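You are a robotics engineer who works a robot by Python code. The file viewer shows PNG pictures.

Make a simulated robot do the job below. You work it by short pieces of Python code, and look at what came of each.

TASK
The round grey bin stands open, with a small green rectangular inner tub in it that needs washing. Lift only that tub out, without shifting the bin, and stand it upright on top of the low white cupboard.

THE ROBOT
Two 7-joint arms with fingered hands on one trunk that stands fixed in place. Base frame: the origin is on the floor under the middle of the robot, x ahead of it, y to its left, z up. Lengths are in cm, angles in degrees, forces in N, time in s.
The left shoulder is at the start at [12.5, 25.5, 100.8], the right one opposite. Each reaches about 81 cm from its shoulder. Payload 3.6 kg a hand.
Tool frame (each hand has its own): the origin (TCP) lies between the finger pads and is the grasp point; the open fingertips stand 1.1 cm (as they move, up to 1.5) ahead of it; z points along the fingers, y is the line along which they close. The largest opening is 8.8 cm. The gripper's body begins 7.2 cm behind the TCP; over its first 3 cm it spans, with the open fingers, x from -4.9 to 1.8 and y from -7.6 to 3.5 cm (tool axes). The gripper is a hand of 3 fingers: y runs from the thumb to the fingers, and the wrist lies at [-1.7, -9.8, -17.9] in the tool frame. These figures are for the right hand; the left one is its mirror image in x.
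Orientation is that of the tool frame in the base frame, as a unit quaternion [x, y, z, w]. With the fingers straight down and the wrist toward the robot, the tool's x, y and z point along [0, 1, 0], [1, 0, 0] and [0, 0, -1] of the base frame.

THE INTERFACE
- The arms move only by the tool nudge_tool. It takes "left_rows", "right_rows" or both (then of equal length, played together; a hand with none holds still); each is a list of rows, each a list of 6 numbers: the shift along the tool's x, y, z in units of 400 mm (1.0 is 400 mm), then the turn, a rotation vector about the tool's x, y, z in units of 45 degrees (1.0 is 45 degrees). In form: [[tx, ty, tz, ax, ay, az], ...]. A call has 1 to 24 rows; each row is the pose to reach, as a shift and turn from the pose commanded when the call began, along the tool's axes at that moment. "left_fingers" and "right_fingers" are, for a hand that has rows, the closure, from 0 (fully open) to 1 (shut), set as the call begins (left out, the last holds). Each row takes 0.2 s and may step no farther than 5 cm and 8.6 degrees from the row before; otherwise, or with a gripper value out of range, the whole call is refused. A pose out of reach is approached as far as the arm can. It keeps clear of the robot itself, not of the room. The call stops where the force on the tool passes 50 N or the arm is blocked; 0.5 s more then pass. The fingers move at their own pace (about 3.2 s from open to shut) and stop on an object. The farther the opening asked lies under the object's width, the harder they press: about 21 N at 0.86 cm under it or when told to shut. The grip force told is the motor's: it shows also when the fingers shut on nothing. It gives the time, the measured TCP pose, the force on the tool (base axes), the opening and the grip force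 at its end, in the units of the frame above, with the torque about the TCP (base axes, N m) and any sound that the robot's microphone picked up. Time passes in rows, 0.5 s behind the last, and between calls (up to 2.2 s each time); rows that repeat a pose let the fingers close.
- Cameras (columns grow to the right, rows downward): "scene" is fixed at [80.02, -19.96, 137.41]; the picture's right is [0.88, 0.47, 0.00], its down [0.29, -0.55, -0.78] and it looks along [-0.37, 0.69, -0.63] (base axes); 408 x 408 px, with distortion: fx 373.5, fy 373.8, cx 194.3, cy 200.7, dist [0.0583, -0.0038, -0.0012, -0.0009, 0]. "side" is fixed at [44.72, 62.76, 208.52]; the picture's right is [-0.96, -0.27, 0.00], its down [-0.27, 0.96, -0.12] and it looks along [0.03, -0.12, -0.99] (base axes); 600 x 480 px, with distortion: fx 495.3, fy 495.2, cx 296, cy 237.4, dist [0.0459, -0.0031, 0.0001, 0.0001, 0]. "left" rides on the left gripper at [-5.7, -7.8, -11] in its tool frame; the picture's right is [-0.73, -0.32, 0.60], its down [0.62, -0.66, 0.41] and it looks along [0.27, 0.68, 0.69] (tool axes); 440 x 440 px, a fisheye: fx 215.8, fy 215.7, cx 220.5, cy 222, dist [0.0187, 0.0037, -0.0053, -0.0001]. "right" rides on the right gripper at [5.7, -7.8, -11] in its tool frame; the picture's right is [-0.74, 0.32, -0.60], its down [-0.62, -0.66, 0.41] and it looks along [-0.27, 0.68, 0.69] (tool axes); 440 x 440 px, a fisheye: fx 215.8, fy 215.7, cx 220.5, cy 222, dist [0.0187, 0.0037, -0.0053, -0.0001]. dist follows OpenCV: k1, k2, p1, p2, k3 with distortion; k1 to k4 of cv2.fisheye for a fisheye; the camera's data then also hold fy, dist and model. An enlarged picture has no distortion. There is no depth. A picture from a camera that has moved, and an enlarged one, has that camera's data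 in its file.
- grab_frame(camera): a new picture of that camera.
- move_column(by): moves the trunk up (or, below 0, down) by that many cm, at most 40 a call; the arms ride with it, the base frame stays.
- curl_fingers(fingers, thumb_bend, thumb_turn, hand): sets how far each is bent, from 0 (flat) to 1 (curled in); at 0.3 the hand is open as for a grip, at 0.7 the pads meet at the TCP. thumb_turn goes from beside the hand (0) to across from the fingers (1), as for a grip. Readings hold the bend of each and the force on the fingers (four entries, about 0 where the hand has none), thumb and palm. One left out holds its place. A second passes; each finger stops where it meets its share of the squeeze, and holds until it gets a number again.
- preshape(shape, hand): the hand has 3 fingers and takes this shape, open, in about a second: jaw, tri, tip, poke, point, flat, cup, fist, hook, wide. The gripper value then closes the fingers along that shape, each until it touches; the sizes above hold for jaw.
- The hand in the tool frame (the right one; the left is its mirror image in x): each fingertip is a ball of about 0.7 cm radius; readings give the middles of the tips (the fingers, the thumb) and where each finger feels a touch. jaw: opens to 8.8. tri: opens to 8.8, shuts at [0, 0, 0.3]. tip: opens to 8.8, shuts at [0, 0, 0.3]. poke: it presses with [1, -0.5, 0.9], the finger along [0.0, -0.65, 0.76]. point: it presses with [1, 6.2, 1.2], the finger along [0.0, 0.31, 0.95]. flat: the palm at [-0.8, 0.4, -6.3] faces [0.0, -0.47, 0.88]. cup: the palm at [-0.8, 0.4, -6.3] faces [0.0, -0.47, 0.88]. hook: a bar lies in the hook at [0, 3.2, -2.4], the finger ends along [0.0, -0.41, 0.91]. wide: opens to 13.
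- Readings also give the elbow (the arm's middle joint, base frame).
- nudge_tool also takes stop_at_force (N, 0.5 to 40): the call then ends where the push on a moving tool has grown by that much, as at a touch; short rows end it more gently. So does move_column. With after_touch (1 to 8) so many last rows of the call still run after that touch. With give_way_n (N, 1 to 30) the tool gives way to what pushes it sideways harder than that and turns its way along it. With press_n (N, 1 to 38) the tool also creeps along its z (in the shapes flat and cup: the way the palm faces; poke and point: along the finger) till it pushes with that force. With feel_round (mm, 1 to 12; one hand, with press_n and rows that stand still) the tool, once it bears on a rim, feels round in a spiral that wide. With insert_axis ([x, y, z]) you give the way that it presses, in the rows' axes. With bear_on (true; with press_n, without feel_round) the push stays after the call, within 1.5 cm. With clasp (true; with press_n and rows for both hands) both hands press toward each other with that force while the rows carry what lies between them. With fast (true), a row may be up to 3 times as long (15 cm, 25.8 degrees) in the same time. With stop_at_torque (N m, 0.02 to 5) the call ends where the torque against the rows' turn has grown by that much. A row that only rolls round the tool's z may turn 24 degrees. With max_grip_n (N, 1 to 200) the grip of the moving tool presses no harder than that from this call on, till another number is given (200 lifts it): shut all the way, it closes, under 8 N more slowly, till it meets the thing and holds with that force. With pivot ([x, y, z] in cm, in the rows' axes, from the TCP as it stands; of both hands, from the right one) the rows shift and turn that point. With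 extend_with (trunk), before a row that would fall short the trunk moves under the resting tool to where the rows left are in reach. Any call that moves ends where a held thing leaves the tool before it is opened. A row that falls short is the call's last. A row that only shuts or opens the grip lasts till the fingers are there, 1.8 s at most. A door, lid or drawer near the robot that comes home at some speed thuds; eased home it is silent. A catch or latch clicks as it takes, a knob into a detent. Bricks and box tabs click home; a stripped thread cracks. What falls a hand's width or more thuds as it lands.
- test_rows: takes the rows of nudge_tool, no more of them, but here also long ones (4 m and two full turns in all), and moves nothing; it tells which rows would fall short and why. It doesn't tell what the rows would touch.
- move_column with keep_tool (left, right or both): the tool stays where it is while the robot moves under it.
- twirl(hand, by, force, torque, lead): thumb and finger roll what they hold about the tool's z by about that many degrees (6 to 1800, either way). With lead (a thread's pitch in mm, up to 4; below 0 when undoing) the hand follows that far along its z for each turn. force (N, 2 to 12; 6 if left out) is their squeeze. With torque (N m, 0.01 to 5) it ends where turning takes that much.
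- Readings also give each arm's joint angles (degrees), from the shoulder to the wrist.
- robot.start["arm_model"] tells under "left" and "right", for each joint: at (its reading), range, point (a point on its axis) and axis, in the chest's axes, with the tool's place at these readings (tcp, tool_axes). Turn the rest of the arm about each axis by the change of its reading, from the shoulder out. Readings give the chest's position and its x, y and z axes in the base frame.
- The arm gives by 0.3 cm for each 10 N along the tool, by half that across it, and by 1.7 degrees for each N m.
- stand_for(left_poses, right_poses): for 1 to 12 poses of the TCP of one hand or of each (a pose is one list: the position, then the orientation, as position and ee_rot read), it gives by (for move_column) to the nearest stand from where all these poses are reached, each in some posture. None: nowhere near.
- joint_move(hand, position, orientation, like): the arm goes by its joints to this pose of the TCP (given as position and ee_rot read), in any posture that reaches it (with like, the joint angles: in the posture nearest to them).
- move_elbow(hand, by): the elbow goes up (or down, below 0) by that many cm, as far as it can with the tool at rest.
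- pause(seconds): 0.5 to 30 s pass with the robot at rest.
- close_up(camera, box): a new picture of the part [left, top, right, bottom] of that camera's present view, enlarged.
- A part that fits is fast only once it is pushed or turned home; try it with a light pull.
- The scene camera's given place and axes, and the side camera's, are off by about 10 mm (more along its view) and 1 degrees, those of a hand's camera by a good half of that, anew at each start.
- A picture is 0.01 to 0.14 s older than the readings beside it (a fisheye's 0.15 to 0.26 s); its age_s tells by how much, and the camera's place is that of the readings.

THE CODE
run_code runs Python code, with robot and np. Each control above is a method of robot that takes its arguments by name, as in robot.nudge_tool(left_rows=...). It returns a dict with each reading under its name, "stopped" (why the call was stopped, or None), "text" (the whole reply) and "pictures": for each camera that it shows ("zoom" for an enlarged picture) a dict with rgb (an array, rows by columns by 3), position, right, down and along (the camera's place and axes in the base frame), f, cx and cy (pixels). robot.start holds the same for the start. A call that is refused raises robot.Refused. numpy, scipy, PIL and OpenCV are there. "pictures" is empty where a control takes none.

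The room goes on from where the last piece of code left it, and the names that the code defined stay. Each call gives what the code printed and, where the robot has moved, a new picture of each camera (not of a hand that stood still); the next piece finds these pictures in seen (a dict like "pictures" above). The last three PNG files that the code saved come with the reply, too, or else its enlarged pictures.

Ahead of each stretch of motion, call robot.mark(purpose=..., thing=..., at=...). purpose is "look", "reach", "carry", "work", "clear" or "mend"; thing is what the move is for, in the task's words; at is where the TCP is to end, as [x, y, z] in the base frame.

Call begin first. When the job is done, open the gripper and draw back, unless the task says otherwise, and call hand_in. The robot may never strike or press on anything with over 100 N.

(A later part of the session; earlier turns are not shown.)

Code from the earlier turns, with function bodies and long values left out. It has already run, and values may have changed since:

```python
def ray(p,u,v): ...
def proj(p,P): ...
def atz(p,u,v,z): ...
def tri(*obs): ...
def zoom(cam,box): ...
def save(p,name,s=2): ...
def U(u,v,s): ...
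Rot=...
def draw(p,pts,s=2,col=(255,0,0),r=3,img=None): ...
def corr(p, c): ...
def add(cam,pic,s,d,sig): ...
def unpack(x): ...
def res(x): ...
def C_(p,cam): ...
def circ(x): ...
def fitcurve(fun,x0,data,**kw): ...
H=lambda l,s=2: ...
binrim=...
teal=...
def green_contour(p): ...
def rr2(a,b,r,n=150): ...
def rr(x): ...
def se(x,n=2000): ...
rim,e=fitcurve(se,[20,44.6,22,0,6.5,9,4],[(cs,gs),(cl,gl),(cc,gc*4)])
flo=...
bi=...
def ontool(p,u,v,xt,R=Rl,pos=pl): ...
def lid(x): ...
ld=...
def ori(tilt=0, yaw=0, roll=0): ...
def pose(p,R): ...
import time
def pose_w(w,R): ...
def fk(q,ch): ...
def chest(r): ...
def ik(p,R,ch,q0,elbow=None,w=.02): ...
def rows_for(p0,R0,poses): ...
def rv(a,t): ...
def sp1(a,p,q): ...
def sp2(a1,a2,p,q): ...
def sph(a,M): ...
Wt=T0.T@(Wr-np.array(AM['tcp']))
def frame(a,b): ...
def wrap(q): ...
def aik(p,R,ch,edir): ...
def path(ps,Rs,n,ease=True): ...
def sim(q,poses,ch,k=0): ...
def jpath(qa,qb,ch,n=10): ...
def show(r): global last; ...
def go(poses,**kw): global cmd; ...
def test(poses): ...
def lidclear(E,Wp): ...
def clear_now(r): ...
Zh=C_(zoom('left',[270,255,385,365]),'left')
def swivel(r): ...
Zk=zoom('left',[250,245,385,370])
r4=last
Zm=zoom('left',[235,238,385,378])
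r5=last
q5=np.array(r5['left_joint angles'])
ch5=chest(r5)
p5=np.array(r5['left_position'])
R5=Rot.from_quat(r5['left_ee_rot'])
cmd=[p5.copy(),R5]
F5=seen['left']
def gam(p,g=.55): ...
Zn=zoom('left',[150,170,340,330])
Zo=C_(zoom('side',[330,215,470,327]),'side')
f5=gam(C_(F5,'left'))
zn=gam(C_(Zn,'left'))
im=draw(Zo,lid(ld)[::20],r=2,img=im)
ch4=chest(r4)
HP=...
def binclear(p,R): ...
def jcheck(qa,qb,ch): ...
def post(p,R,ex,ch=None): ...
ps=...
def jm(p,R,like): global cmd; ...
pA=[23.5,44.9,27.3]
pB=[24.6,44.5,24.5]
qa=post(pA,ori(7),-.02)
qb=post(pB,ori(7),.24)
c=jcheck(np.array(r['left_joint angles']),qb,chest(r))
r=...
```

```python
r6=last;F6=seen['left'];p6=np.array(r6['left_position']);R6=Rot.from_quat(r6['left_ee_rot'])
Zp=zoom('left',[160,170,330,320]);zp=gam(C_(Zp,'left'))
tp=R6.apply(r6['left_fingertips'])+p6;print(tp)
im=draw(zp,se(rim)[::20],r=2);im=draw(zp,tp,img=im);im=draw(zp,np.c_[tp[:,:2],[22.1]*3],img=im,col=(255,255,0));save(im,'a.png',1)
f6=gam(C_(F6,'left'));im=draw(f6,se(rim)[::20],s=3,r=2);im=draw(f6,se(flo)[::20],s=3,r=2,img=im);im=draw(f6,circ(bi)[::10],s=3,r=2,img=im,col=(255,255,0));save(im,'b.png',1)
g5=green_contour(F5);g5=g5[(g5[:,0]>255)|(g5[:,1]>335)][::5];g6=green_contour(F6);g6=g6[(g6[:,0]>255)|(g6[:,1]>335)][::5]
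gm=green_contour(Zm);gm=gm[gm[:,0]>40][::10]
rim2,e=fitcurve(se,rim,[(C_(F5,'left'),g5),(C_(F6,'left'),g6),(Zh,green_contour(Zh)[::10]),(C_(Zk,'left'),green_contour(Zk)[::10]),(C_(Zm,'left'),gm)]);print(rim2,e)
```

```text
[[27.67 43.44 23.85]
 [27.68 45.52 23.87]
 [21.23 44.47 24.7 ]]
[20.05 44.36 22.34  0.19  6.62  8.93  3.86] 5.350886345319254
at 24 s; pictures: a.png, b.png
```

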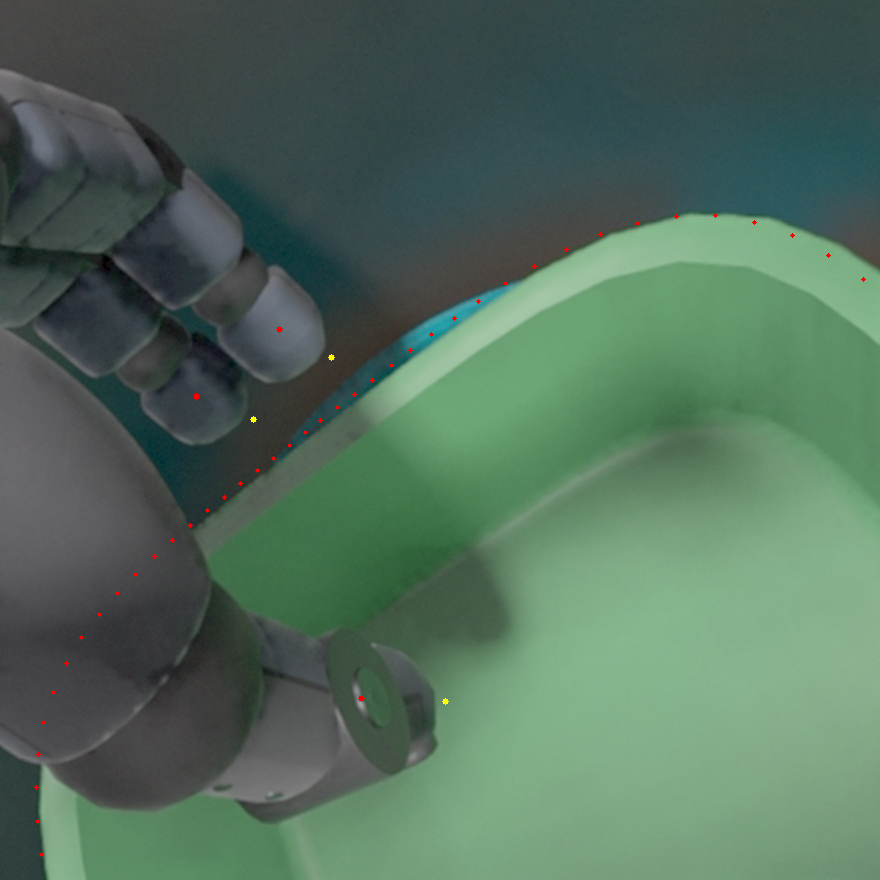

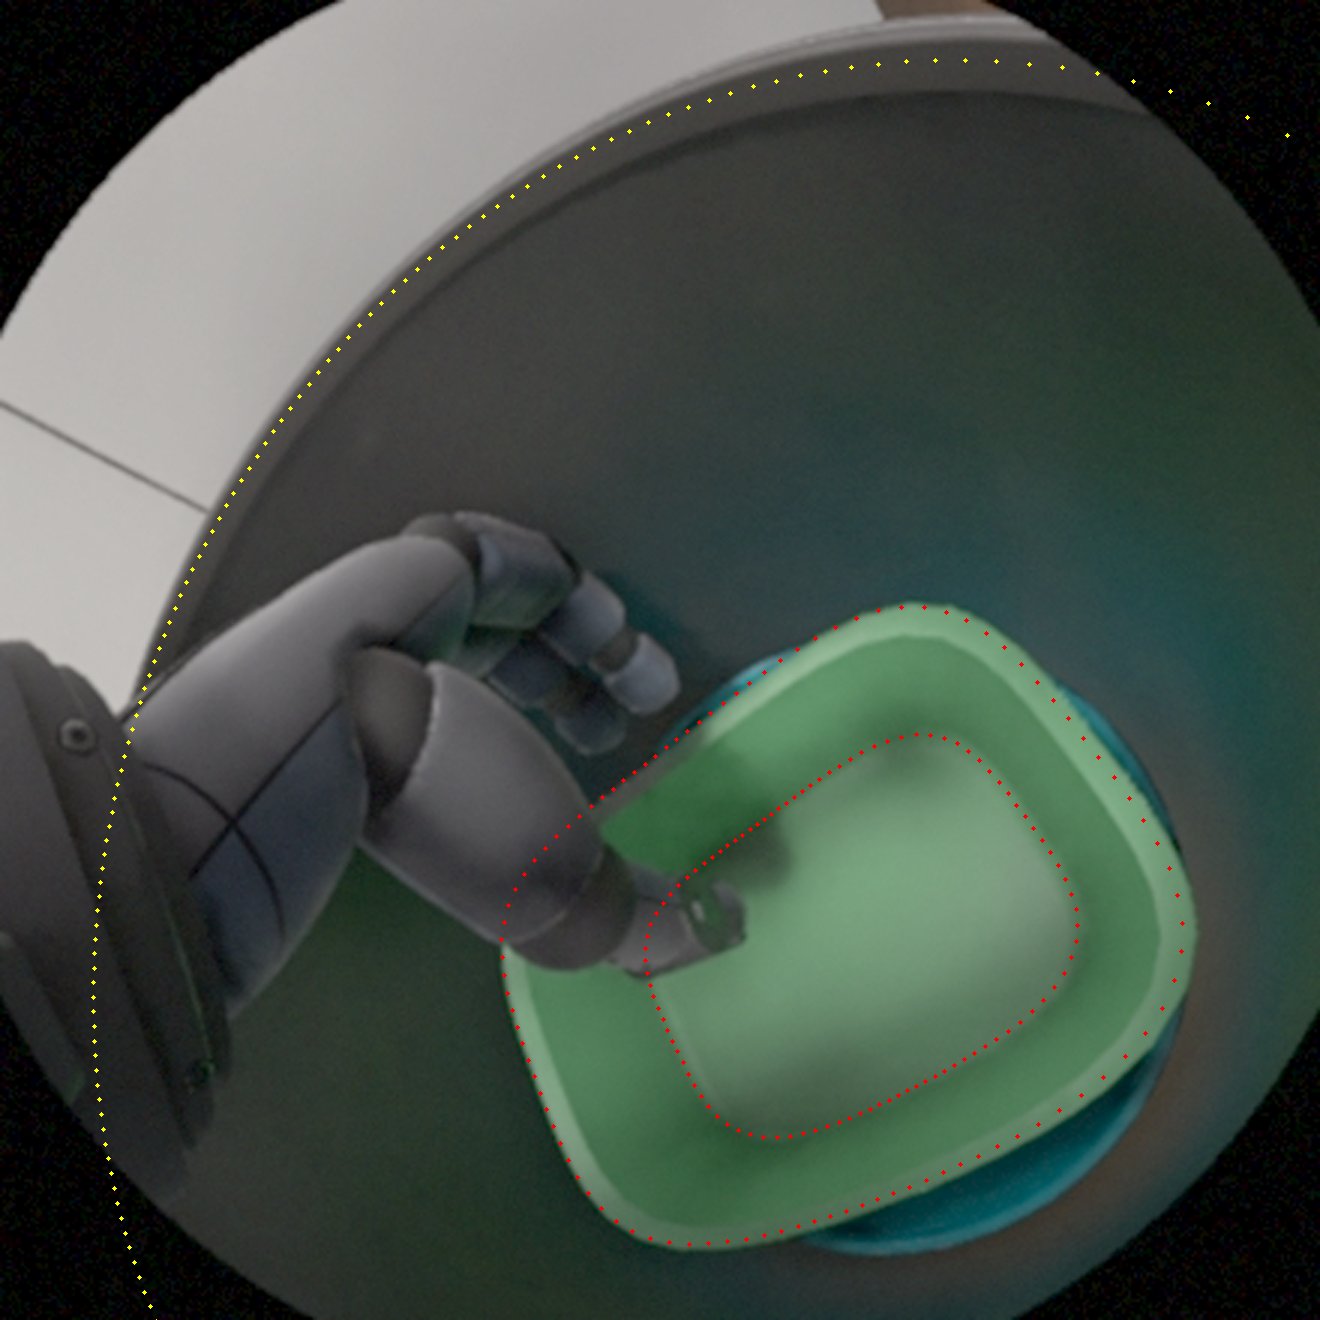

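```python
robot.mark(purpose='reach',thing='green tub',at=[24.85,44.4,19.7])
r=go([(np.array([x,44.4,z]),ori(7)) for x,z in [(24.8,23.5),(24.85,21.9),(24.85,20.5),(24.85,19.7)]]);print(swivel(r)[0],clear_now(r))
save(gam(r['pictures']['left']),'a.png',3)
```

```text
t 25.7 stopped None | pos [24.83, 44.34, 19.8] rpy [0.16 7.13 0.01]
   left_force [0.0, -0.6, 0.8]
   left_ft_torque [-0.02, 0.01, -0.03]
   left_width 4.96
   left_grasp_force 0.1
   left_finger forces [0.0, 0.0, 0.0, 0.0, 0.0, 0.1]
   left_fingertips [[-1.03, 3.15, 0.32], [1.05, 3.16, 0.3], [0.0, -3.34, 0.28]]
   left_joint angles [35.4, 52.5, -110.6, 65.4, -64.3, -40.3, 163.1]
   left_elbow [20.73, 48.5, 67.58]
   chest position [17.0, 0.08, 89.1]
   right_position [40.67, 7.33, 93.47]
   right_elbow [43.48, -19.74, 106.17]
   extra {"left joints allow a turn about the tool's z of": [20.0, -220.0]}
14.91847571882577 9.929523246221317
Traceback (most recent call last):
  File "code27", line 4, in <module>
    save(gam(r['pictures']['left']),'a.png',3)
             ~~~~~~~~~~~~~^^^^^^^^
KeyError: 'left'
at 26 s; pictures: scene, left, side
```

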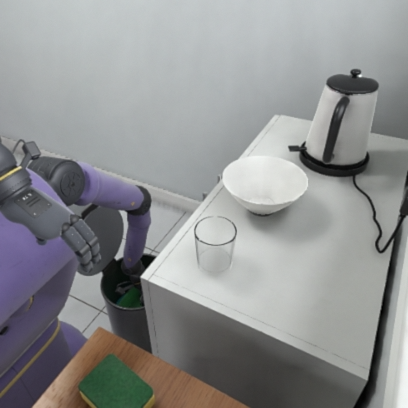

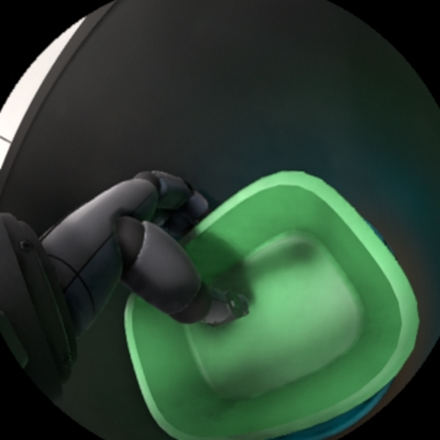

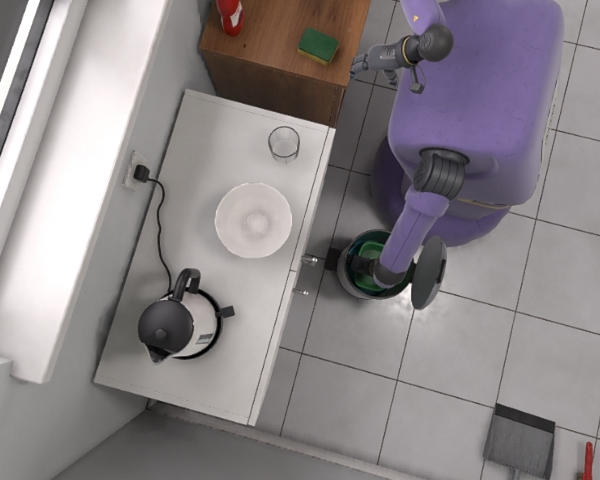

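```python
F7=seen['left'];r7=last
robot.mark(purpose='reach',thing='green tub',at=[25.7,44.4,19.7])
fr=[0,.05,.2,.4,.6,.8,.95,1,1,1,1]
r=go([(np.array([24.85+.85*a,44.4,19.7]),ori(7+2*a)) for a in fr],left_fingers=1.0);print(swivel(r)[0],clear_now(r))
```

```text
t 29.6 stopped None | pos [25.54, 44.37, 19.57] rpy [0.16 8.76 0.01]
   left_force [-0.2, -0.2, -0.6]
   left_ft_torque [0.0, 0.01, -0.01]
   left_width 0.01
   left_grasp_force 20.7
   left_finger forces [9.6, 8.9, 0.0, 0.1, 18.3, 0.0]
   left_fingertips [[-1.03, 0.36, 0.31], [0.94, 0.44, 0.3], [0.0, -0.79, 0.16]]
   left_joint angles [36.8, 52.8, -110.3, 65.8, -62.6, -37.1, 161.4]
   left_elbow [21.45, 48.83, 67.71]
   chest position [17.0, 0.08, 89.1]
   right_position [40.67, 7.33, 93.46]
   right_elbow [43.48, -19.74, 106.17]
   extra {'left_mean force': [0.19, 0.04, 0.1], 'left_touch': [[-1.02, 0.02, 0.26], [0.87, -0.03, 0.24], [-0.04, -0.27, 0.27]], 'right_mean force': [-0.16, -0.2, -0.16], "left joints allow a turn about the tool's z of": [10.0, -200.0]}
11.671169665782754 11.167762355459903
at 30 s; pictures: scene, left, side
```

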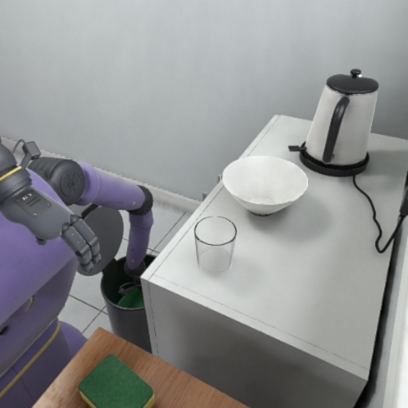

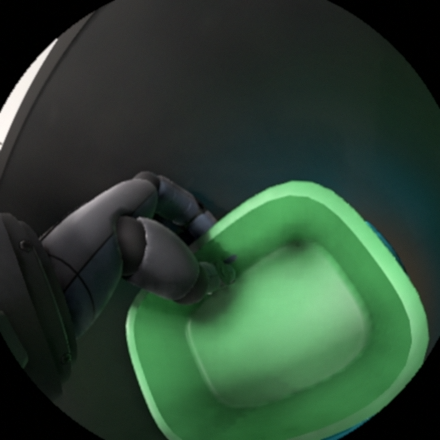

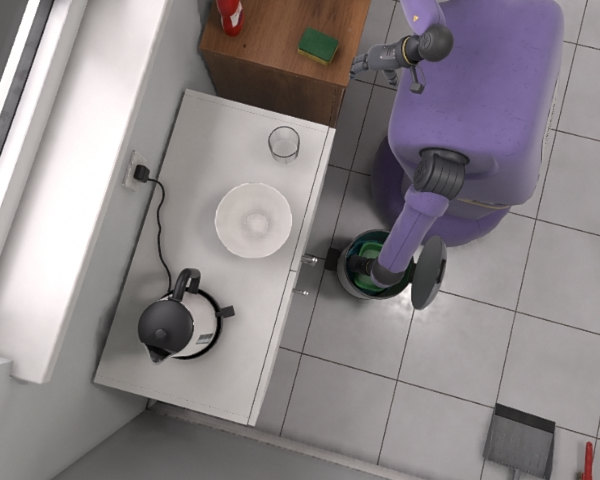

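```python
F8=seen['left'];r8=last
shape=se(np.r_[0,0,0,0,6.58,8.93,4.0])
def tubcurve(x): return Rot.from_rotvec(np.radians(x[3:6])).apply(shape)+x[:3]
def rimpts(F):
    g=green_contour(F);k=~((g[:,0]<222)&(g[:,1]<312))&(g[:,1]<436)&(np.hypot(g[:,0]-220,g[:,1]-220)<240);return g[k][::5]
def fittub(F,x0): return fitcurve(tubcurve,x0,[(C_(F,'left'),rimpts(F))])
t7,e=fittub(F7,[20,44.4,22.3,0,0,0]);print('before',t7,e)
t8,e=fittub(F8,t7);print('gripped',t8,e)
cl_=11.5-np.hypot(*(tubcurve(t8)[:,:2]-t7[:2]).T).max();print('gap to bin wall',cl_)
dx=t7[:2]-t8[:2];print(dx)
pL=np.array([25.7+.6*dx[0],44.4+dx[1],42.])
pa=path([cmd[0],pL],[cmd[1],cmd[1]],12);tt=test(pa);print(tt)
if cl_>1 and tt.startswith('every row') and np.abs(dx).max()<1:
    robot.mark(purpose='carry',thing='green tub',at=[float(v) for v in pL])
    r=go(pa);print(swivel(r)[0],clear_now(r))
```

```text
before [20.64 44.47 22.32 -7.19 15.75 -0.01] 25.39009436539375
gripped [19.92 44.31 22.27  0.52 -0.08  0.71] 5.845353377716308
gap to bin wall 1.4736584621576707
[0.72 0.16]
every row is in reach
left fingertips at the last pose, as now bent (base frame): [[26.5, 43.6, 41.6], [26.5, 45.6, 41.6], [25.3, 44.6, 41.9]]
t 32.5 stopped None | pos [26.1, 44.57, 42.15] rpy [0.   8.92 0.  ]
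   left_force [-0.5, -0.6, -0.2]
   left_ft_torque [-0.01, -0.04, 0.01]
   left_width 0.01
   left_grasp_force 21.2
   left_finger forces [9.7, 8.9, 0.0, 0.0, 18.5, 0.0]
   left_fingertips [[-1.03, 0.36, 0.31], [0.94, 0.44, 0.3], [0.0, -0.79, 0.16]]
   left_joint angles [45.0, 95.7, -107.1, 122.7, -47.0, -36.3, 129.0]
   left_elbow [17.32, 56.98, 88.45]
   chest position [16.96, 0.09, 89.15]
   right_position [40.68, 7.33, 93.45]
   right_elbow [43.37, -19.59, 105.92]
   extra {'left_touch': [[-1.0, -0.03, 0.35], [0.91, -0.07, 0.28], [-0.02, -0.32, 0.13]], "left joints allow a turn about the tool's z of": [20.0, -100.0]}
-5.233244485445916 13.52606724958437
at 32 s; pictures: scene, left, side
```

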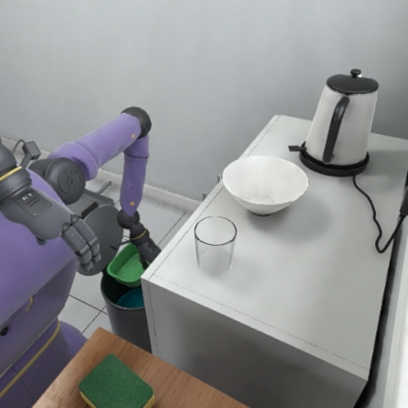

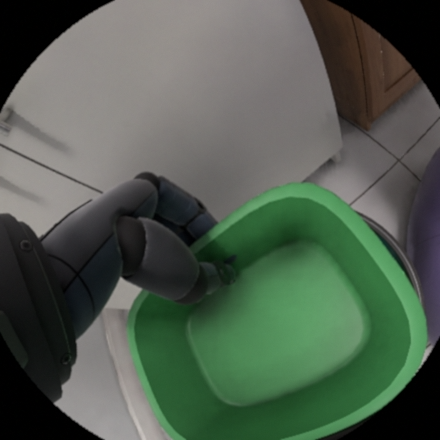

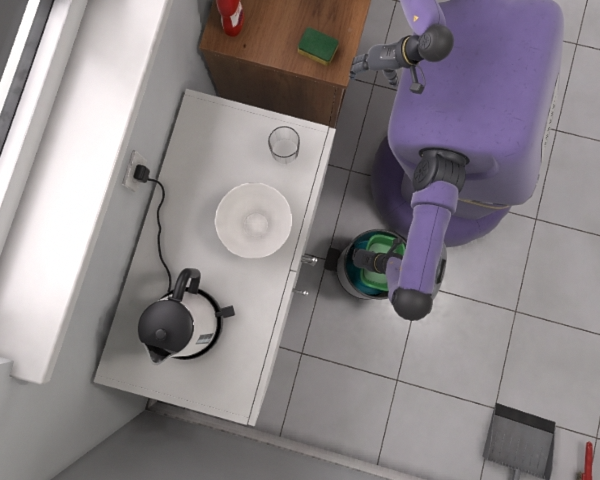

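```python
F9=seen['left'];r9=last;q9=np.array(r9['left_joint angles']);ch9=chest(r9);p9=np.array(r9['left_position']);R9=Rot.from_quat(r9['left_ee_rot'])
Zq=C_(zoom('scene',[90,225,180,315]),'scene');Zr=C_(zoom('side',[330,224,420,304]),'side')
t9,e=fittub(F9,np.r_[t8[:3]+p9-r8['left_position'],t8[3:]]);print(t9,e,t9[:3]-p9,t8[:3]-r8['left_position'])
for p,n in ((Zq,'a'),(Zr,'b')):
    im=draw(gam(p,.7),tubcurve(t9)[::25],r=2);im=draw(p,circ(binrim)[::20],r=2,img=im,col=(255,255,0));im=draw(p,circ(teal)[::30],r=1,img=im,col=(255,0,255));save(im,n+'.png',1)
f=C_(F9,'left');save(draw(f,tubcurve(t9)[::20],r=2),'c.png',1)
cands={
'plain':([cmd[0],[30,52,57],[34,56,74],[37,55,89],[46,48,96]],[cmd[1],ori(9),ori(9),ori(9),ori(9)]),
'yaw':([cmd[0],[30,56,57],[34,59,74],[37,56,89],[46,48,96]],[cmd[1],ori(9,35),ori(9,35),ori(9,15),ori(9)]),
'near':([cmd[0],[31,48,57],[35,50,74],[38,50,89],[46,45,96]],[cmd[1],ori(9),ori(9),ori(9),ori(9)]),
'far':([cmd[0],[30,58,56],[34,64,72],[38,61,89],[48,50,96]],[cmd[1],ori(9),ori(9),ori(9),ori(9)]),
'faryaw':([cmd[0],[30,60,56],[34,68,72],[38,63,89],[48,50,96]],[cmd[1],ori(9,35),ori(9,50),ori(9,25),ori(9)])}
np.set_printoptions(precision=0)
for n,(a,b) in cands.items():
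    pa=path(a,b,24);print(n,test(pa))
    for (p,R),(q,E,e) in list(zip(pa,sim(q9,pa,ch9,.004)))[3::4]: print('    ',p,q,E,round(e,1))
np.set_printoptions(precision=2)
```

```text
[20.44 44.55 44.55  1.39 -1.56  1.25] 14.874009966098562 [-5.66 -0.02  2.4 ] [-5.62 -0.06  2.7 ]
plain every row is in reach
left fingertips at the last pose, as now bent (base frame): [[46.3, 47.0, 95.6], [46.3, 49.0, 95.6], [45.2, 48.0, 95.9]]
     [28. 48. 48.] [  45.  108. -100.  126.  -48.  -25.  132.] [16. 56. 95.] 0.0
     [30. 52. 58.] [ 54. 127. -92. 129. -38.  -2. 127.] [ 10.  52. 103.] 0.0
     [33. 56. 71.] [ 50. 144. -74. 125. -18.  21. 120.] [  9.  46. 110.] 0.0
     [36. 56. 85.] [ 53. 147. -57. 116. -18.  45. 134.] [  8.  44. 111.] 7.2
     [40. 53. 93.] [ 56. 147. -36. 107. -30.  60. 157.] [  7.  44. 111.] 1.9
     [46. 48. 96.] [ 48. 147. -22. 104. -30.  61. 168.] [ 11.  43. 113.] 1.1
yaw left hand would fall short: row 12, 13, 14, 15, 16, 17, 18, 19, 20, 21, 22, 23, 24 (row 12: joint 2 at its end (1 is at the shoulder); short by 1.1 cm and 0.0 degrees; another posture of the arm reaches the last pose; with extend_with the robot looks for a place from which the rows are in reach)
left fingertips at the last pose, as now bent (base frame): [[46.3, 47.0, 95.6], [46.3, 49.0, 95.6], [45.2, 48.0, 95.9]]
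     [27. 50. 47.] [  44.  107. -101.  124.  -41.  -30.  138.] [16. 56. 94.] 0.0
     [30. 56. 57.] [ 43. 125. -88. 129. -12. -20. 134.] [ 14.  53. 103.] 0.0
     [33. 59. 70.] [ 35. 147. -73. 127.  11.   3. 127.] [ 15.  45. 113.] 1.0
     [36. 57. 85.] [ 43. 147. -61. 120.  -6.  35. 143.] [ 13.  45. 113.] 14.6
     [40. 53. 93.] [ 57. 147. -36. 108. -35.  59. 167.] [  7.  44. 111.] 1.9
     [46. 48. 96.] [ 48. 147. -22. 104. -31.  61. 168.] [ 11.  43. 113.] 0.8
near left hand would fall short: row 23, 24 (row 23: joint 2, 7 at its end (1 is at the shoulder); short by 1.7 cm and 0.0 degrees; another posture of the arm reaches the last pose; with extend_with the robot looks for a place from which the rows are in reach)
left fingertips at the last pose, as now bent (base frame): [[46.3, 44.0, 95.6], [46.3, 46.0, 95.6], [45.2, 45.0, 95.9]]
     [28. 46. 48.] [ 43. 107. -98. 129. -41. -28. 125.] [16. 56. 94.] 0.0
     [31. 48. 58.] [ 45. 127. -86. 137. -24. -12. 116.] [ 13.  52. 104.] 0.0
     [34. 50. 71.] [ 43. 147. -69. 137.  -4.  11. 112.] [ 12.  45. 112.] 1.7
     [37. 50. 84.] [ 55. 147. -52. 128. -20.  40. 143.] [  8.  44. 111.] 9.8
     [41. 49. 93.] [ 60. 147. -32. 114. -35.  59. 167.] [  6.  44. 111.] 1.4
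     [46. 45. 96.] [ 49. 147. -19. 108. -31.  60. 172.] [ 11.  43. 113.] 1.7
far every row is in reach
left fingertips at the last pose, as now bent (base frame): [[48.3, 49.0, 95.6], [48.3, 51.0, 95.6], [47.2, 50.0, 95.9]]
     [28. 51. 47.] [  47.  107. -102.  120.  -57.  -22.  142.] [15. 56. 94.] 0.0
     [30. 58. 56.] [  79.  125. -104.  115.  -62.   15.  143.] [ 5. 53. 97.] 0.0
     [34. 64. 71.] [ 66. 133. -77. 105. -39.  37. 132.] [  6.  50. 103.] 0.0
     [37. 62. 86.] [ 52. 146. -56.  99. -22.  53. 133.] [  9.  45. 111.] 0.0
     [42. 56. 94.] [ 47. 147. -39.  97. -21.  60. 146.] [ 11.  44. 113.] 2.4
     [48. 50. 96.] [ 42. 147. -23.  98. -26.  60. 162.] [ 14.  43. 114.] 1.4
faryaw every row is in reach
left fingertips at the last pose, as now bent (base frame): [[48.3, 49.0, 95.6], [48.3, 51.0, 95.6], [47.2, 50.0, 95.9]]
     [28. 51. 47.] [  45.  107. -101.  122.  -44.  -28.  141.] [16. 56. 94.] 0.0
     [30. 60. 56.] [ 44. 123. -89. 120. -16. -13. 139.] [ 14.  53. 102.] 0.0
     [34. 68. 70.] [ 26. 142. -72. 109.  12.  10. 139.] [ 19.  47. 111.] 0.0
     [37. 64. 86.] [ 33. 147. -64. 103.   2.  39. 141.] [ 17.  45. 113.] 10.9
     [43. 57. 94.] [ 47. 147. -39.  98. -26.  57. 160.] [ 11.  44. 113.] 3.3
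     [48. 50. 96.] [ 42. 147. -23.  98. -27.  60. 163.] [ 14.  43. 114.] 0.9
at 32 s; pictures: scene, side, a.png, b.png, c.png
```

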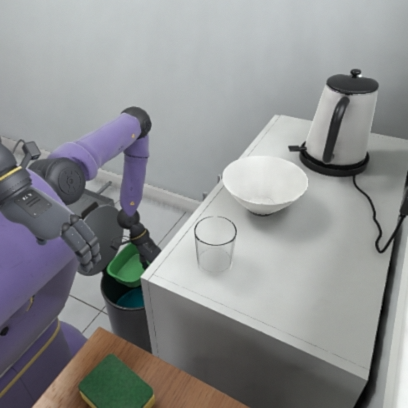

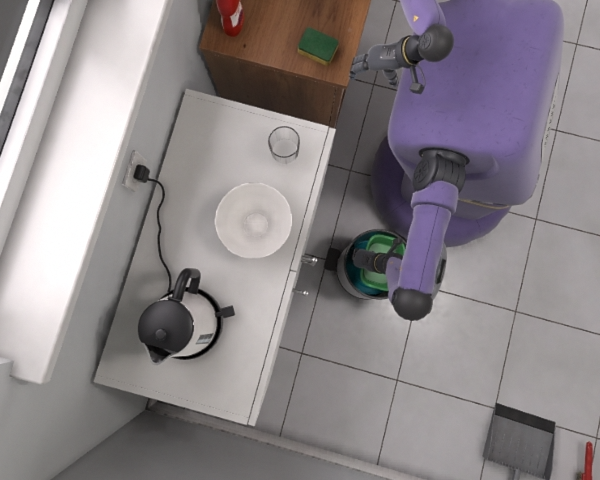

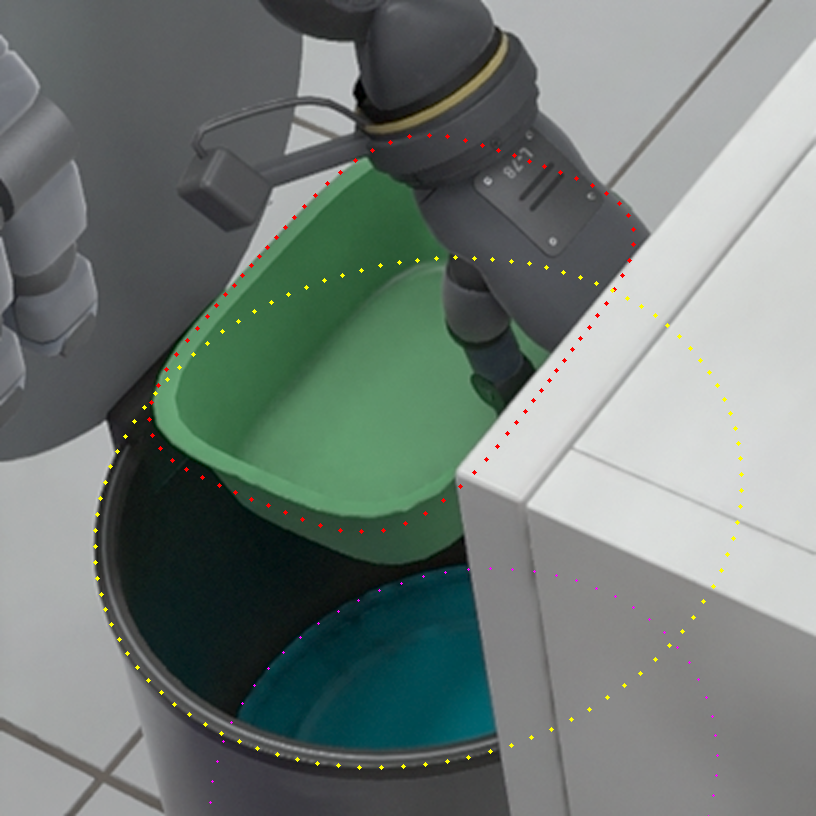

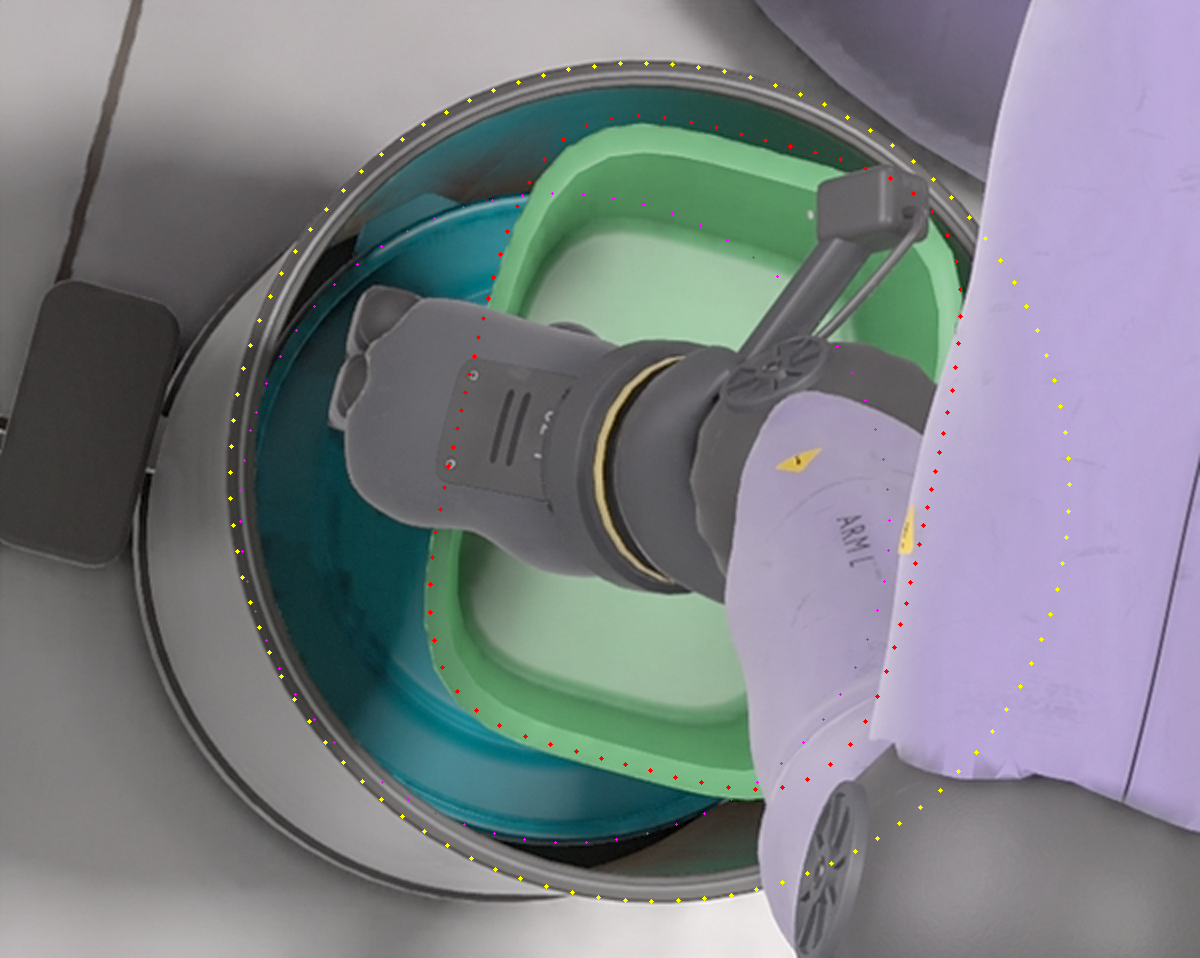

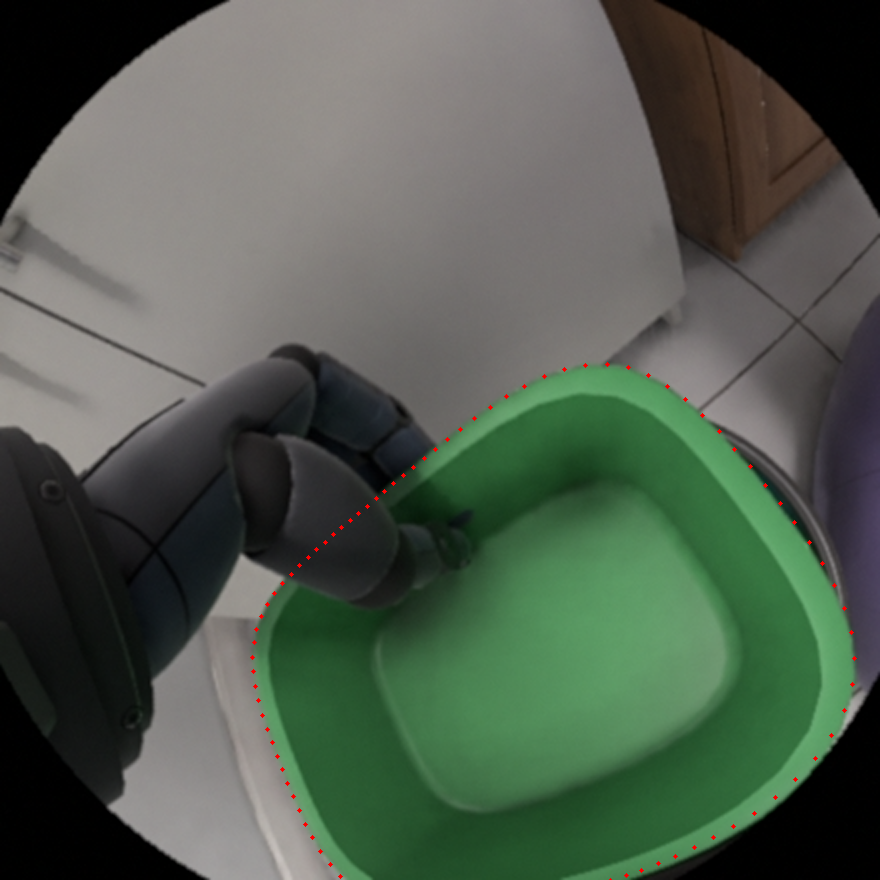

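```python
rs=np.random.RandomState(0);found=[];t=time.time()
for it in range(70):
    y1=rs.uniform(44,64);y2=rs.uniform(48,72);y3=rs.uniform(48,70);a1=rs.uniform(-30,60);a2=rs.uniform(-40,60);a3=rs.uniform(-40,30);ro=rs.uniform(0,15);af=rs.choice([0,0,-20,-35])
    a=[cmd[0],[32,y1,54],[34,y2,72],[38,y3,89],[50,(y3+36)/2,96],[66,35,96],[77,30,94],[79,30,84]];b=[cmd[1],ori(9,a1,ro),ori(9,a2,ro),ori(9,a3),ori(9,(a3+af)/2),ori(9,af),ori(9,af),ori(9,af)]
    tt=test(path(a,b,24,ease=False))
    if tt.startswith('every'): found.append((a,b));print('OK',np.round([y1,y2,y3,a1,a2,a3,ro,af]))
    elif it<5: print(tt[:220])
    if time.time()-t>50: break
print(it,len(found))
```

```text
left hand would fall short: row 21, 22, 23, 24 (row 21: joint 2, 7 at its end (1 is at the shoulder); short by 4.0 cm and 0.0 degrees; another posture of the arm reaches the last pose; with extend_with the robot looks fo
left hand would fall short: row 3, 4, 5, 6, 7, 8, 9, 10, 11, 21, 22, 23, 24 (row 3: joint 4 at its end (1 is at the shoulder); short by 3.3 cm and 9.0 degrees; another posture of the arm reaches the last pose; with exten
left hand would fall short: row 3, 4, 5, 6, 7, 8, 9, 21, 22, 23, 24 (row 3: joint 4 at its end (1 is at the shoulder); short by 3.8 cm and 8.0 degrees; another posture of the arm reaches the last pose; with extend_with t
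left hand would fall short: row 21, 22, 23, 24 (row 21: joint 2 at its end (1 is at the shoulder); short by 0.9 cm and 0.0 degrees; another posture of the arm reaches the last pose; with extend_with the robot looks for a
left hand would fall short: row 16, 17, 18, 19, 20, 21, 22, 23, 24 (row 16: joint 2, 7 at its end (1 is at the shoulder); short by 3.4 cm and 0.0 degrees; another posture of the arm reaches the last pose; with extend_wit
53 0
at 32 s; pictures: scene, side
```

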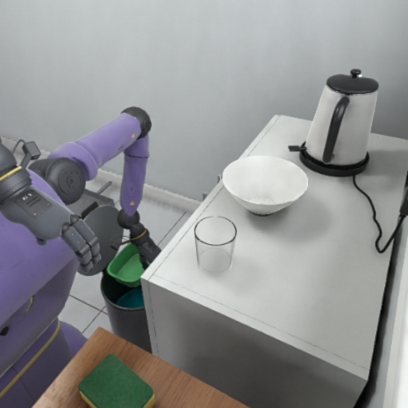

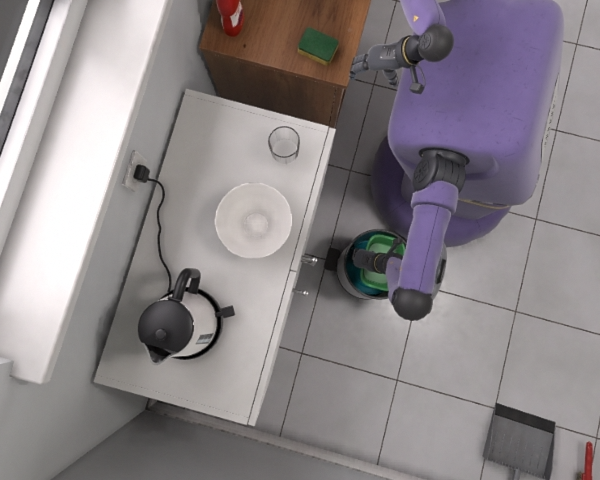

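```python
robot.mark(purpose='carry',thing='green tub',at=[float(v) for v in cmd[0]])
r=robot.move_column(by=8,keep_tool='left');show(r);sw,F=swivel(r);print(sw,clear_now(r))
pp,RR=np.array(r['left_position']),Rot.from_quat(r['left_ee_rot'])
for s_ in (sw,-30,-45,-60,-75,-90):
    o,E=aik(pp,RR,chest(r),F[:,1]*np.cos(np.radians(s_))+F[:,2]*np.sin(np.radians(s_)));print(round(s_),E,round(lidclear(E,pp+RR.apply(Wt)),1),o[:1])
full=([cmd[0],[32,48,55],[34,49,73],[38,49,90],[50,42,97],[66,34,96.5],[77,30,94],[79,30,84]],[cmd[1]]+[ori(9)]*7)
print(test(path(*full,24,ease=False)))
```

```text
t 34.4 stopped None | pos [26.11, 44.58, 42.03] rpy [-0.08  8.84 -0.01]
   left_force [-0.7, 0.2, -1.2]
   left_ft_torque [0.01, -0.03, 0.03]
   left_width 0.01
   left_grasp_force 20.7
   left_finger forces [9.7, 9.0, 0.0, 0.0, 18.6, 0.0]
   left_fingertips [[-1.03, 0.36, 0.31], [0.94, 0.44, 0.3], [0.0, -0.79, 0.16]]
   left_joint angles [47.2, 79.5, -113.6, 105.4, -43.6, -34.9, 132.6]
   left_elbow [17.18, 55.79, 88.66]
   chest position [12.84, 0.16, 97.04]
   right_position [40.77, 7.33, 101.56]
   right_elbow [40.87, -20.37, 112.44]
   extra {'left_touch': [[-1.02, 0.06, 0.33], [0.9, -0.12, 0.32], [0.04, -0.28, 0.23]]}
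-10.689927478443709 13.490015330130207
-11 [17.18 55.63 88.53] 13.5 [array([  45.48,   79.39, -111.34,  104.77,  -43.32,  -34.06,  132.18])]
-30 [ 9.96 55.05 87.21] 12.7 [array([-19.74,  74.34, -34.9 , 104.77, -31.69, -24.21, 106.31])]
-45 [ 4.87 53.17 85.41] 11.4 [array([-32.73,  63.82, -12.98, 104.77, -11.47, -19.53,  75.35])]
-60 [ 0.59 50.17 83.06] 9.9 [array([-35.37,  52.47,  -1.  , 104.77,  14.78, -19.91,  38.43])]
-75 [-2.56 46.26 80.32] 8.4 [array([-34.36,  41.06,   7.98, 104.77,  33.54, -25.1 ,   8.91])]
-90 [-4.39 41.69 77.38] 7.0 [array([-31.44,  29.87,  16.01, 104.77,  42.53, -32.78, -11.13])]
left hand would fall short: row 21, 22, 23, 24 (row 21: joint 2 at its end (1 is at the shoulder); short by 1.3 cm and 0.0 degrees; another posture of the arm reaches the last pose; with extend_with the robot looks for a place from which the rows are in reach)
left fingertips at the last pose, as now bent (base frame): [[79.3, 29.0, 83.7], [79.3, 31.0, 83.7], [78.2, 30.0, 83.9]]
at 34 s; pictures: scene, right, side
```

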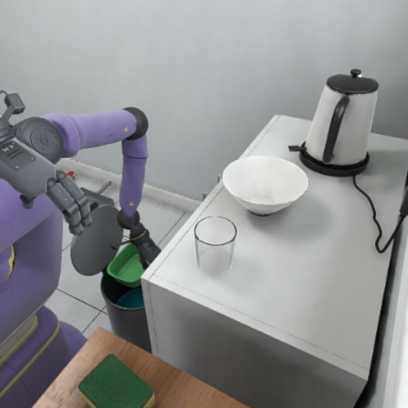

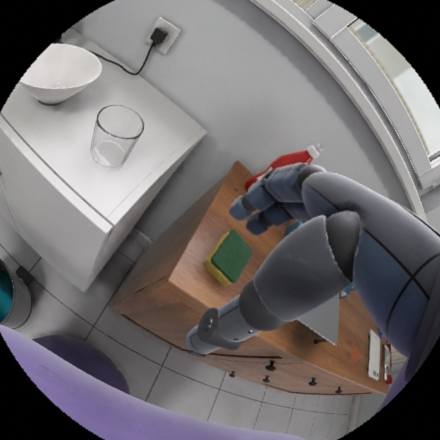

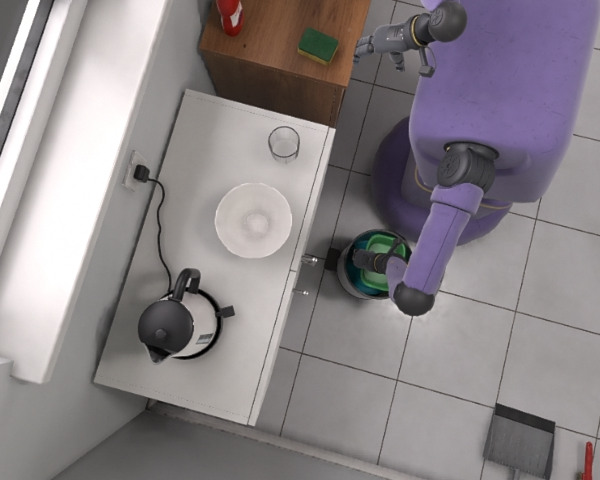

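```python
r=robot.move_elbow(hand='left',by=-9);show(r);print(swivel(r)[0],clear_now(r))
print(test(path(*full,24,ease=False)))
```

```text
t 37.5 stopped None | pos [26.07, 44.58, 42.08] rpy [-0.08  8.84 -0.01]
   left_force [-0.1, -0.5, 0.3]
   left_ft_torque [-0.01, -0.01, 0.01]
   left_width 0.01
   left_grasp_force 21.0
   left_finger forces [9.6, 9.2, 0.0, 0.0, 18.6, 0.0]
   left_fingertips [[-1.03, 0.36, 0.31], [0.94, 0.44, 0.3], [0.0, -0.79, 0.16]]
   left_joint angles [-34.4, 61.9, -10.2, 105.2, -8.2, -19.4, 70.2]
   left_elbow [4.1, 52.7, 85.46]
   chest position [12.71, 0.07, 97.25]
   right_position [40.65, 7.37, 101.63]
   right_elbow [41.14, -20.53, 112.33]
   extra {'left_touch': [[-1.0, -0.04, 0.28], [0.98, -0.09, 0.34], [0.01, -0.29, 0.19]], 'left hand out of reach, approached as far as the arm can': 'row 1'}
-47.183133844548216 11.18060350427212
left hand would fall short: row 21, 22, 23, 24 (row 21: joint 2 at its end (1 is at the shoulder); short by 1.3 cm and 0.0 degrees; another posture of the arm reaches the last pose; with extend_with the robot looks for a place from which the rows are in reach)
left fingertips at the last pose, as now bent (base frame): [[79.3, 29.0, 83.7], [79.3, 31.0, 83.7], [78.2, 30.0, 83.9]]
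at 38 s; pictures: scene, side
```

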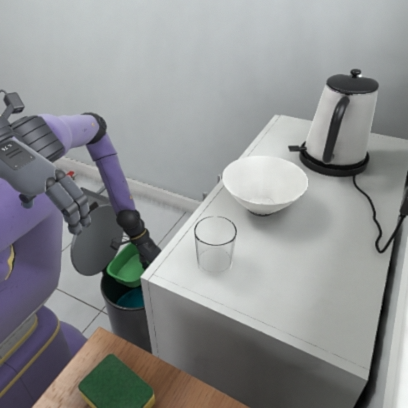

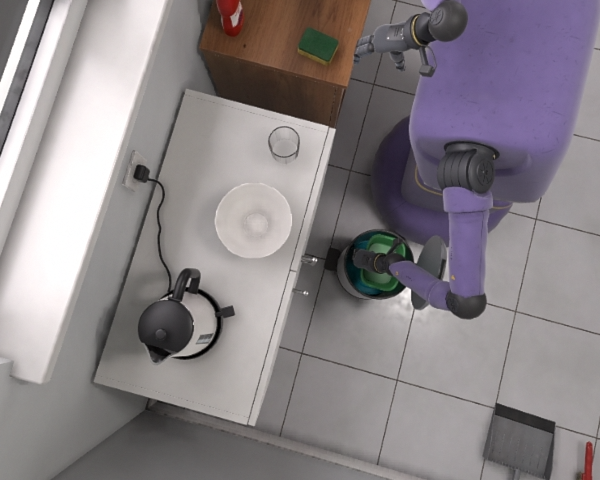

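```python
r10=last;q10=np.array(r10['left_joint angles']);ch10=chest(r10)
np.set_printoptions(precision=0)
c2={
'full':full,
'wide':([cmd[0],[32,53,54],[34,62,71],[38,64,88],[52,55,96],[66,40,96],[76,31,94],[79,30,84]],[cmd[1]]+[ori(9)]*7),
'wide_t':([cmd[0],[32,53,54],[34,60,71],[38,61,88],[53,52,97],[66,39,97],[76,31,94],[79,30,84]],[cmd[1],ori(9),ori(4),ori(-3),ori(-3),ori(2),ori(9),ori(9)]),
'wide_y':([cmd[0],[32,53,54],[34,58,71],[38,58,88],[52,52,96],[66,39,96],[76,31,94],[79,30,84]],[cmd[1],ori(9,10),ori(9,20),ori(9,20),ori(9,10),ori(9),ori(9),ori(9)]),
'wide_-y':([cmd[0],[32,50,54],[34,55,71],[38,55,88],[52,50,96],[66,39,96],[76,31,94],[79,30,84]],[cmd[1],ori(9,0),ori(9,-10),ori(9,-25),ori(9,-25),ori(9,-15),ori(9),ori(9)]),
}
for n,(a,b) in c2.items():
    pa=path(a,b,24,ease=False);print(n,test(pa)[:160])
    for (p,R),(q,E,e) in list(zip(pa,sim(q10,pa,ch10,.002)))[2::3]: print('    ',p,q,E,round(e,1))
np.set_printoptions(precision=2)
```

```text
full left hand would fall short: row 21, 22, 23, 24 (row 21: joint 2 at its end (1 is at the shoulder); short by 1.3 cm and 0.0 degrees; another posture of the arm r
     [32. 48. 54.] [-66.  71.  35. 119.  27. -23.  49.] [ 6. 55. 94.] 3.1
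     [33. 49. 67.] [-65.  55.  63. 132.  66. -48.  13.] [-1. 52. 94.] 0.0
     [35. 49. 80.] [-58.  57.  89. 134.  86. -74.  11.] [ 0. 53. 94.] 0.0
     [39. 49. 92.] [-49.  74. 102. 123.  95. -95.  18.] [ 9. 56. 95.] 0.0
     [50. 42. 97.] [-43. 101.  96. 109.  92. -96.  30.] [ 22.  55. 101.] 0.0
     [62. 36. 97.] [-43. 123.  86.  89.  90. -86.  32.] [ 31.  50. 106.] 0.0
     [75. 30. 95.] [-50. 147.  82.  48.  93. -77.  19.] [ 40.  40. 106.] 3.7
     [79. 30. 84.] [-62. 147.  81.  42.  91. -66.  17.] [ 42.  40. 101.] 8.3
wide left hand would fall short: row 22, 23, 24 (row 22: joint 2 at its end (1 is at the shoulder); short by 2.4 cm and 0.0 degrees; another posture of the arm reach
     [32. 52. 53.] [-66.  68.  39. 112.  48. -18.  26.] [ 4. 55. 94.] 7.1
     [33. 60. 65.] [-64.  58.  64. 108.  88. -45. -16.] [ 0. 53. 94.] 0.0
     [35. 63. 80.] [-58.  61.  88. 102.  94. -74. -17.] [ 2. 54. 94.] 0.0
     [41. 63. 91.] [-50.  77. 100.  92.  92. -93. -10.] [10. 56. 96.] 0.0
     [53. 54. 96.] [-44.  99.  93.  86.  90. -93.   5.] [ 21.  56. 100.] 0.0
     [63. 44. 96.] [-43. 118.  84.  80.  91. -84.  18.] [ 30.  52. 104.] 0.0
     [74. 33. 95.] [-48. 145.  80.  54.  94. -77.  19.] [ 40.  41. 107.] 0.0
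     [79. 30. 84.] [-61. 147.  80.  42.  93. -66.  17.] [ 42.  40. 101.] 8.4
wide_t left hand would fall short: row 22, 23, 24 (row 22: joint 2 at its end (1 is at the shoulder); short by 2.1 cm and 1.0 degrees; another posture of the arm reach
     [32. 52. 53.] [-66.  69.  39. 112.  46. -17.  28.] [ 5. 55. 94.] 8.3
     [33. 59. 65.] [-64.  56.  63. 111.  86. -41. -15.] [-1. 53. 94.] 0.0
     [35. 61. 80.] [-58.  55.  87. 111.  95. -64. -16.] [-1. 53. 93.] 0.0
     [41. 60. 91.] [-51.  68. 101. 105.  95. -80.  -7.] [ 6. 55. 94.] 0.0
     [53. 52. 97.] [-45.  92.  97.  99.  88. -83.  11.] [18. 56. 99.] 0.0
     [63. 42. 97.] [-43. 114.  87.  89.  87. -79.  24.] [ 28.  53. 104.] 0.0
     [74. 32. 95.] [-48. 144.  81.  57.  92. -76.  21.] [ 39.  41. 107.] 0.0
     [79. 30. 84.] [-61. 147.  80.  42.  92. -66.  17.] [ 42.  40. 101.] 8.4
wide_y left hand would fall short: row 22, 23, 24 (row 22: joint 2 at its end (1 is at the shoulder); short by 2.8 cm and 0.0 degrees; another posture of the arm reach
     [32. 52. 52.] [-66.  72.  34. 112.  26. -20.  57.] [ 6. 56. 94.] 3.8
     [33. 57. 65.] [-65.  56.  63. 118.  67. -45.  19.] [-1. 53. 94.] 0.0
     [35. 58. 79.] [-60.  57.  88. 121.  80. -73.  18.] [ 0. 53. 94.] 0.0
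     [40. 57. 91.] [-51.  74. 101. 110.  85. -94.  19.] [ 8. 56. 95.] 0.0
     [53. 52. 96.] [-45.  99.  95.  94.  86. -94.  21.] [ 21.  56. 100.] 0.0
     [63. 42. 96.] [-45. 119.  86.  82.  89. -85.  24.] [ 30.  51. 104.] 0.0
     [74. 32. 95.] [-50. 146.  82.  53.  93. -77.  19.] [ 40.  40. 106.] 0.0
     [79. 30. 84.] [-62. 147.  81.  42.  92. -66.  17.] [ 42.  40. 101.] 8.3
wide_-y left hand would fall short: row 22, 23, 24 (row 22: joint 2 at its end (1 is at the shoulder); short by 2.8 cm and 3.0 degrees; another posture of the arm reach
     [32. 50. 53.] [-66.  71.  36. 116.  33. -20.  44.] [ 6. 55. 94.] 4.3
     [33. 54. 66.] [-65.  57.  64. 118.  83. -46. -12.] [-1. 53. 94.] 0.0
     [35. 55. 80.] [-58.  60.  87. 117.  98. -75. -21.] [ 1. 54. 94.] 0.0
     [40. 55. 91.] [-48.  77.  97. 104. 103. -94. -21.] [10. 56. 95.] 0.0
     [53. 50. 96.] [-42. 101.  91.  88. 102. -92. -13.] [ 22.  55. 101.] 0.0
     [63. 41. 96.] [-43. 121.  82.  77. 100. -81.   1.] [ 31.  51. 105.] 0.0
     [74. 32. 95.] [-48. 147.  76.  51.  99. -75.  14.] [ 40.  40. 107.] 0.4
     [79. 30. 84.] [-60. 147.  77.  42.  95. -65.  17.] [ 42.  40. 101.] 8.5
at 38 s; pictures: scene, side
```

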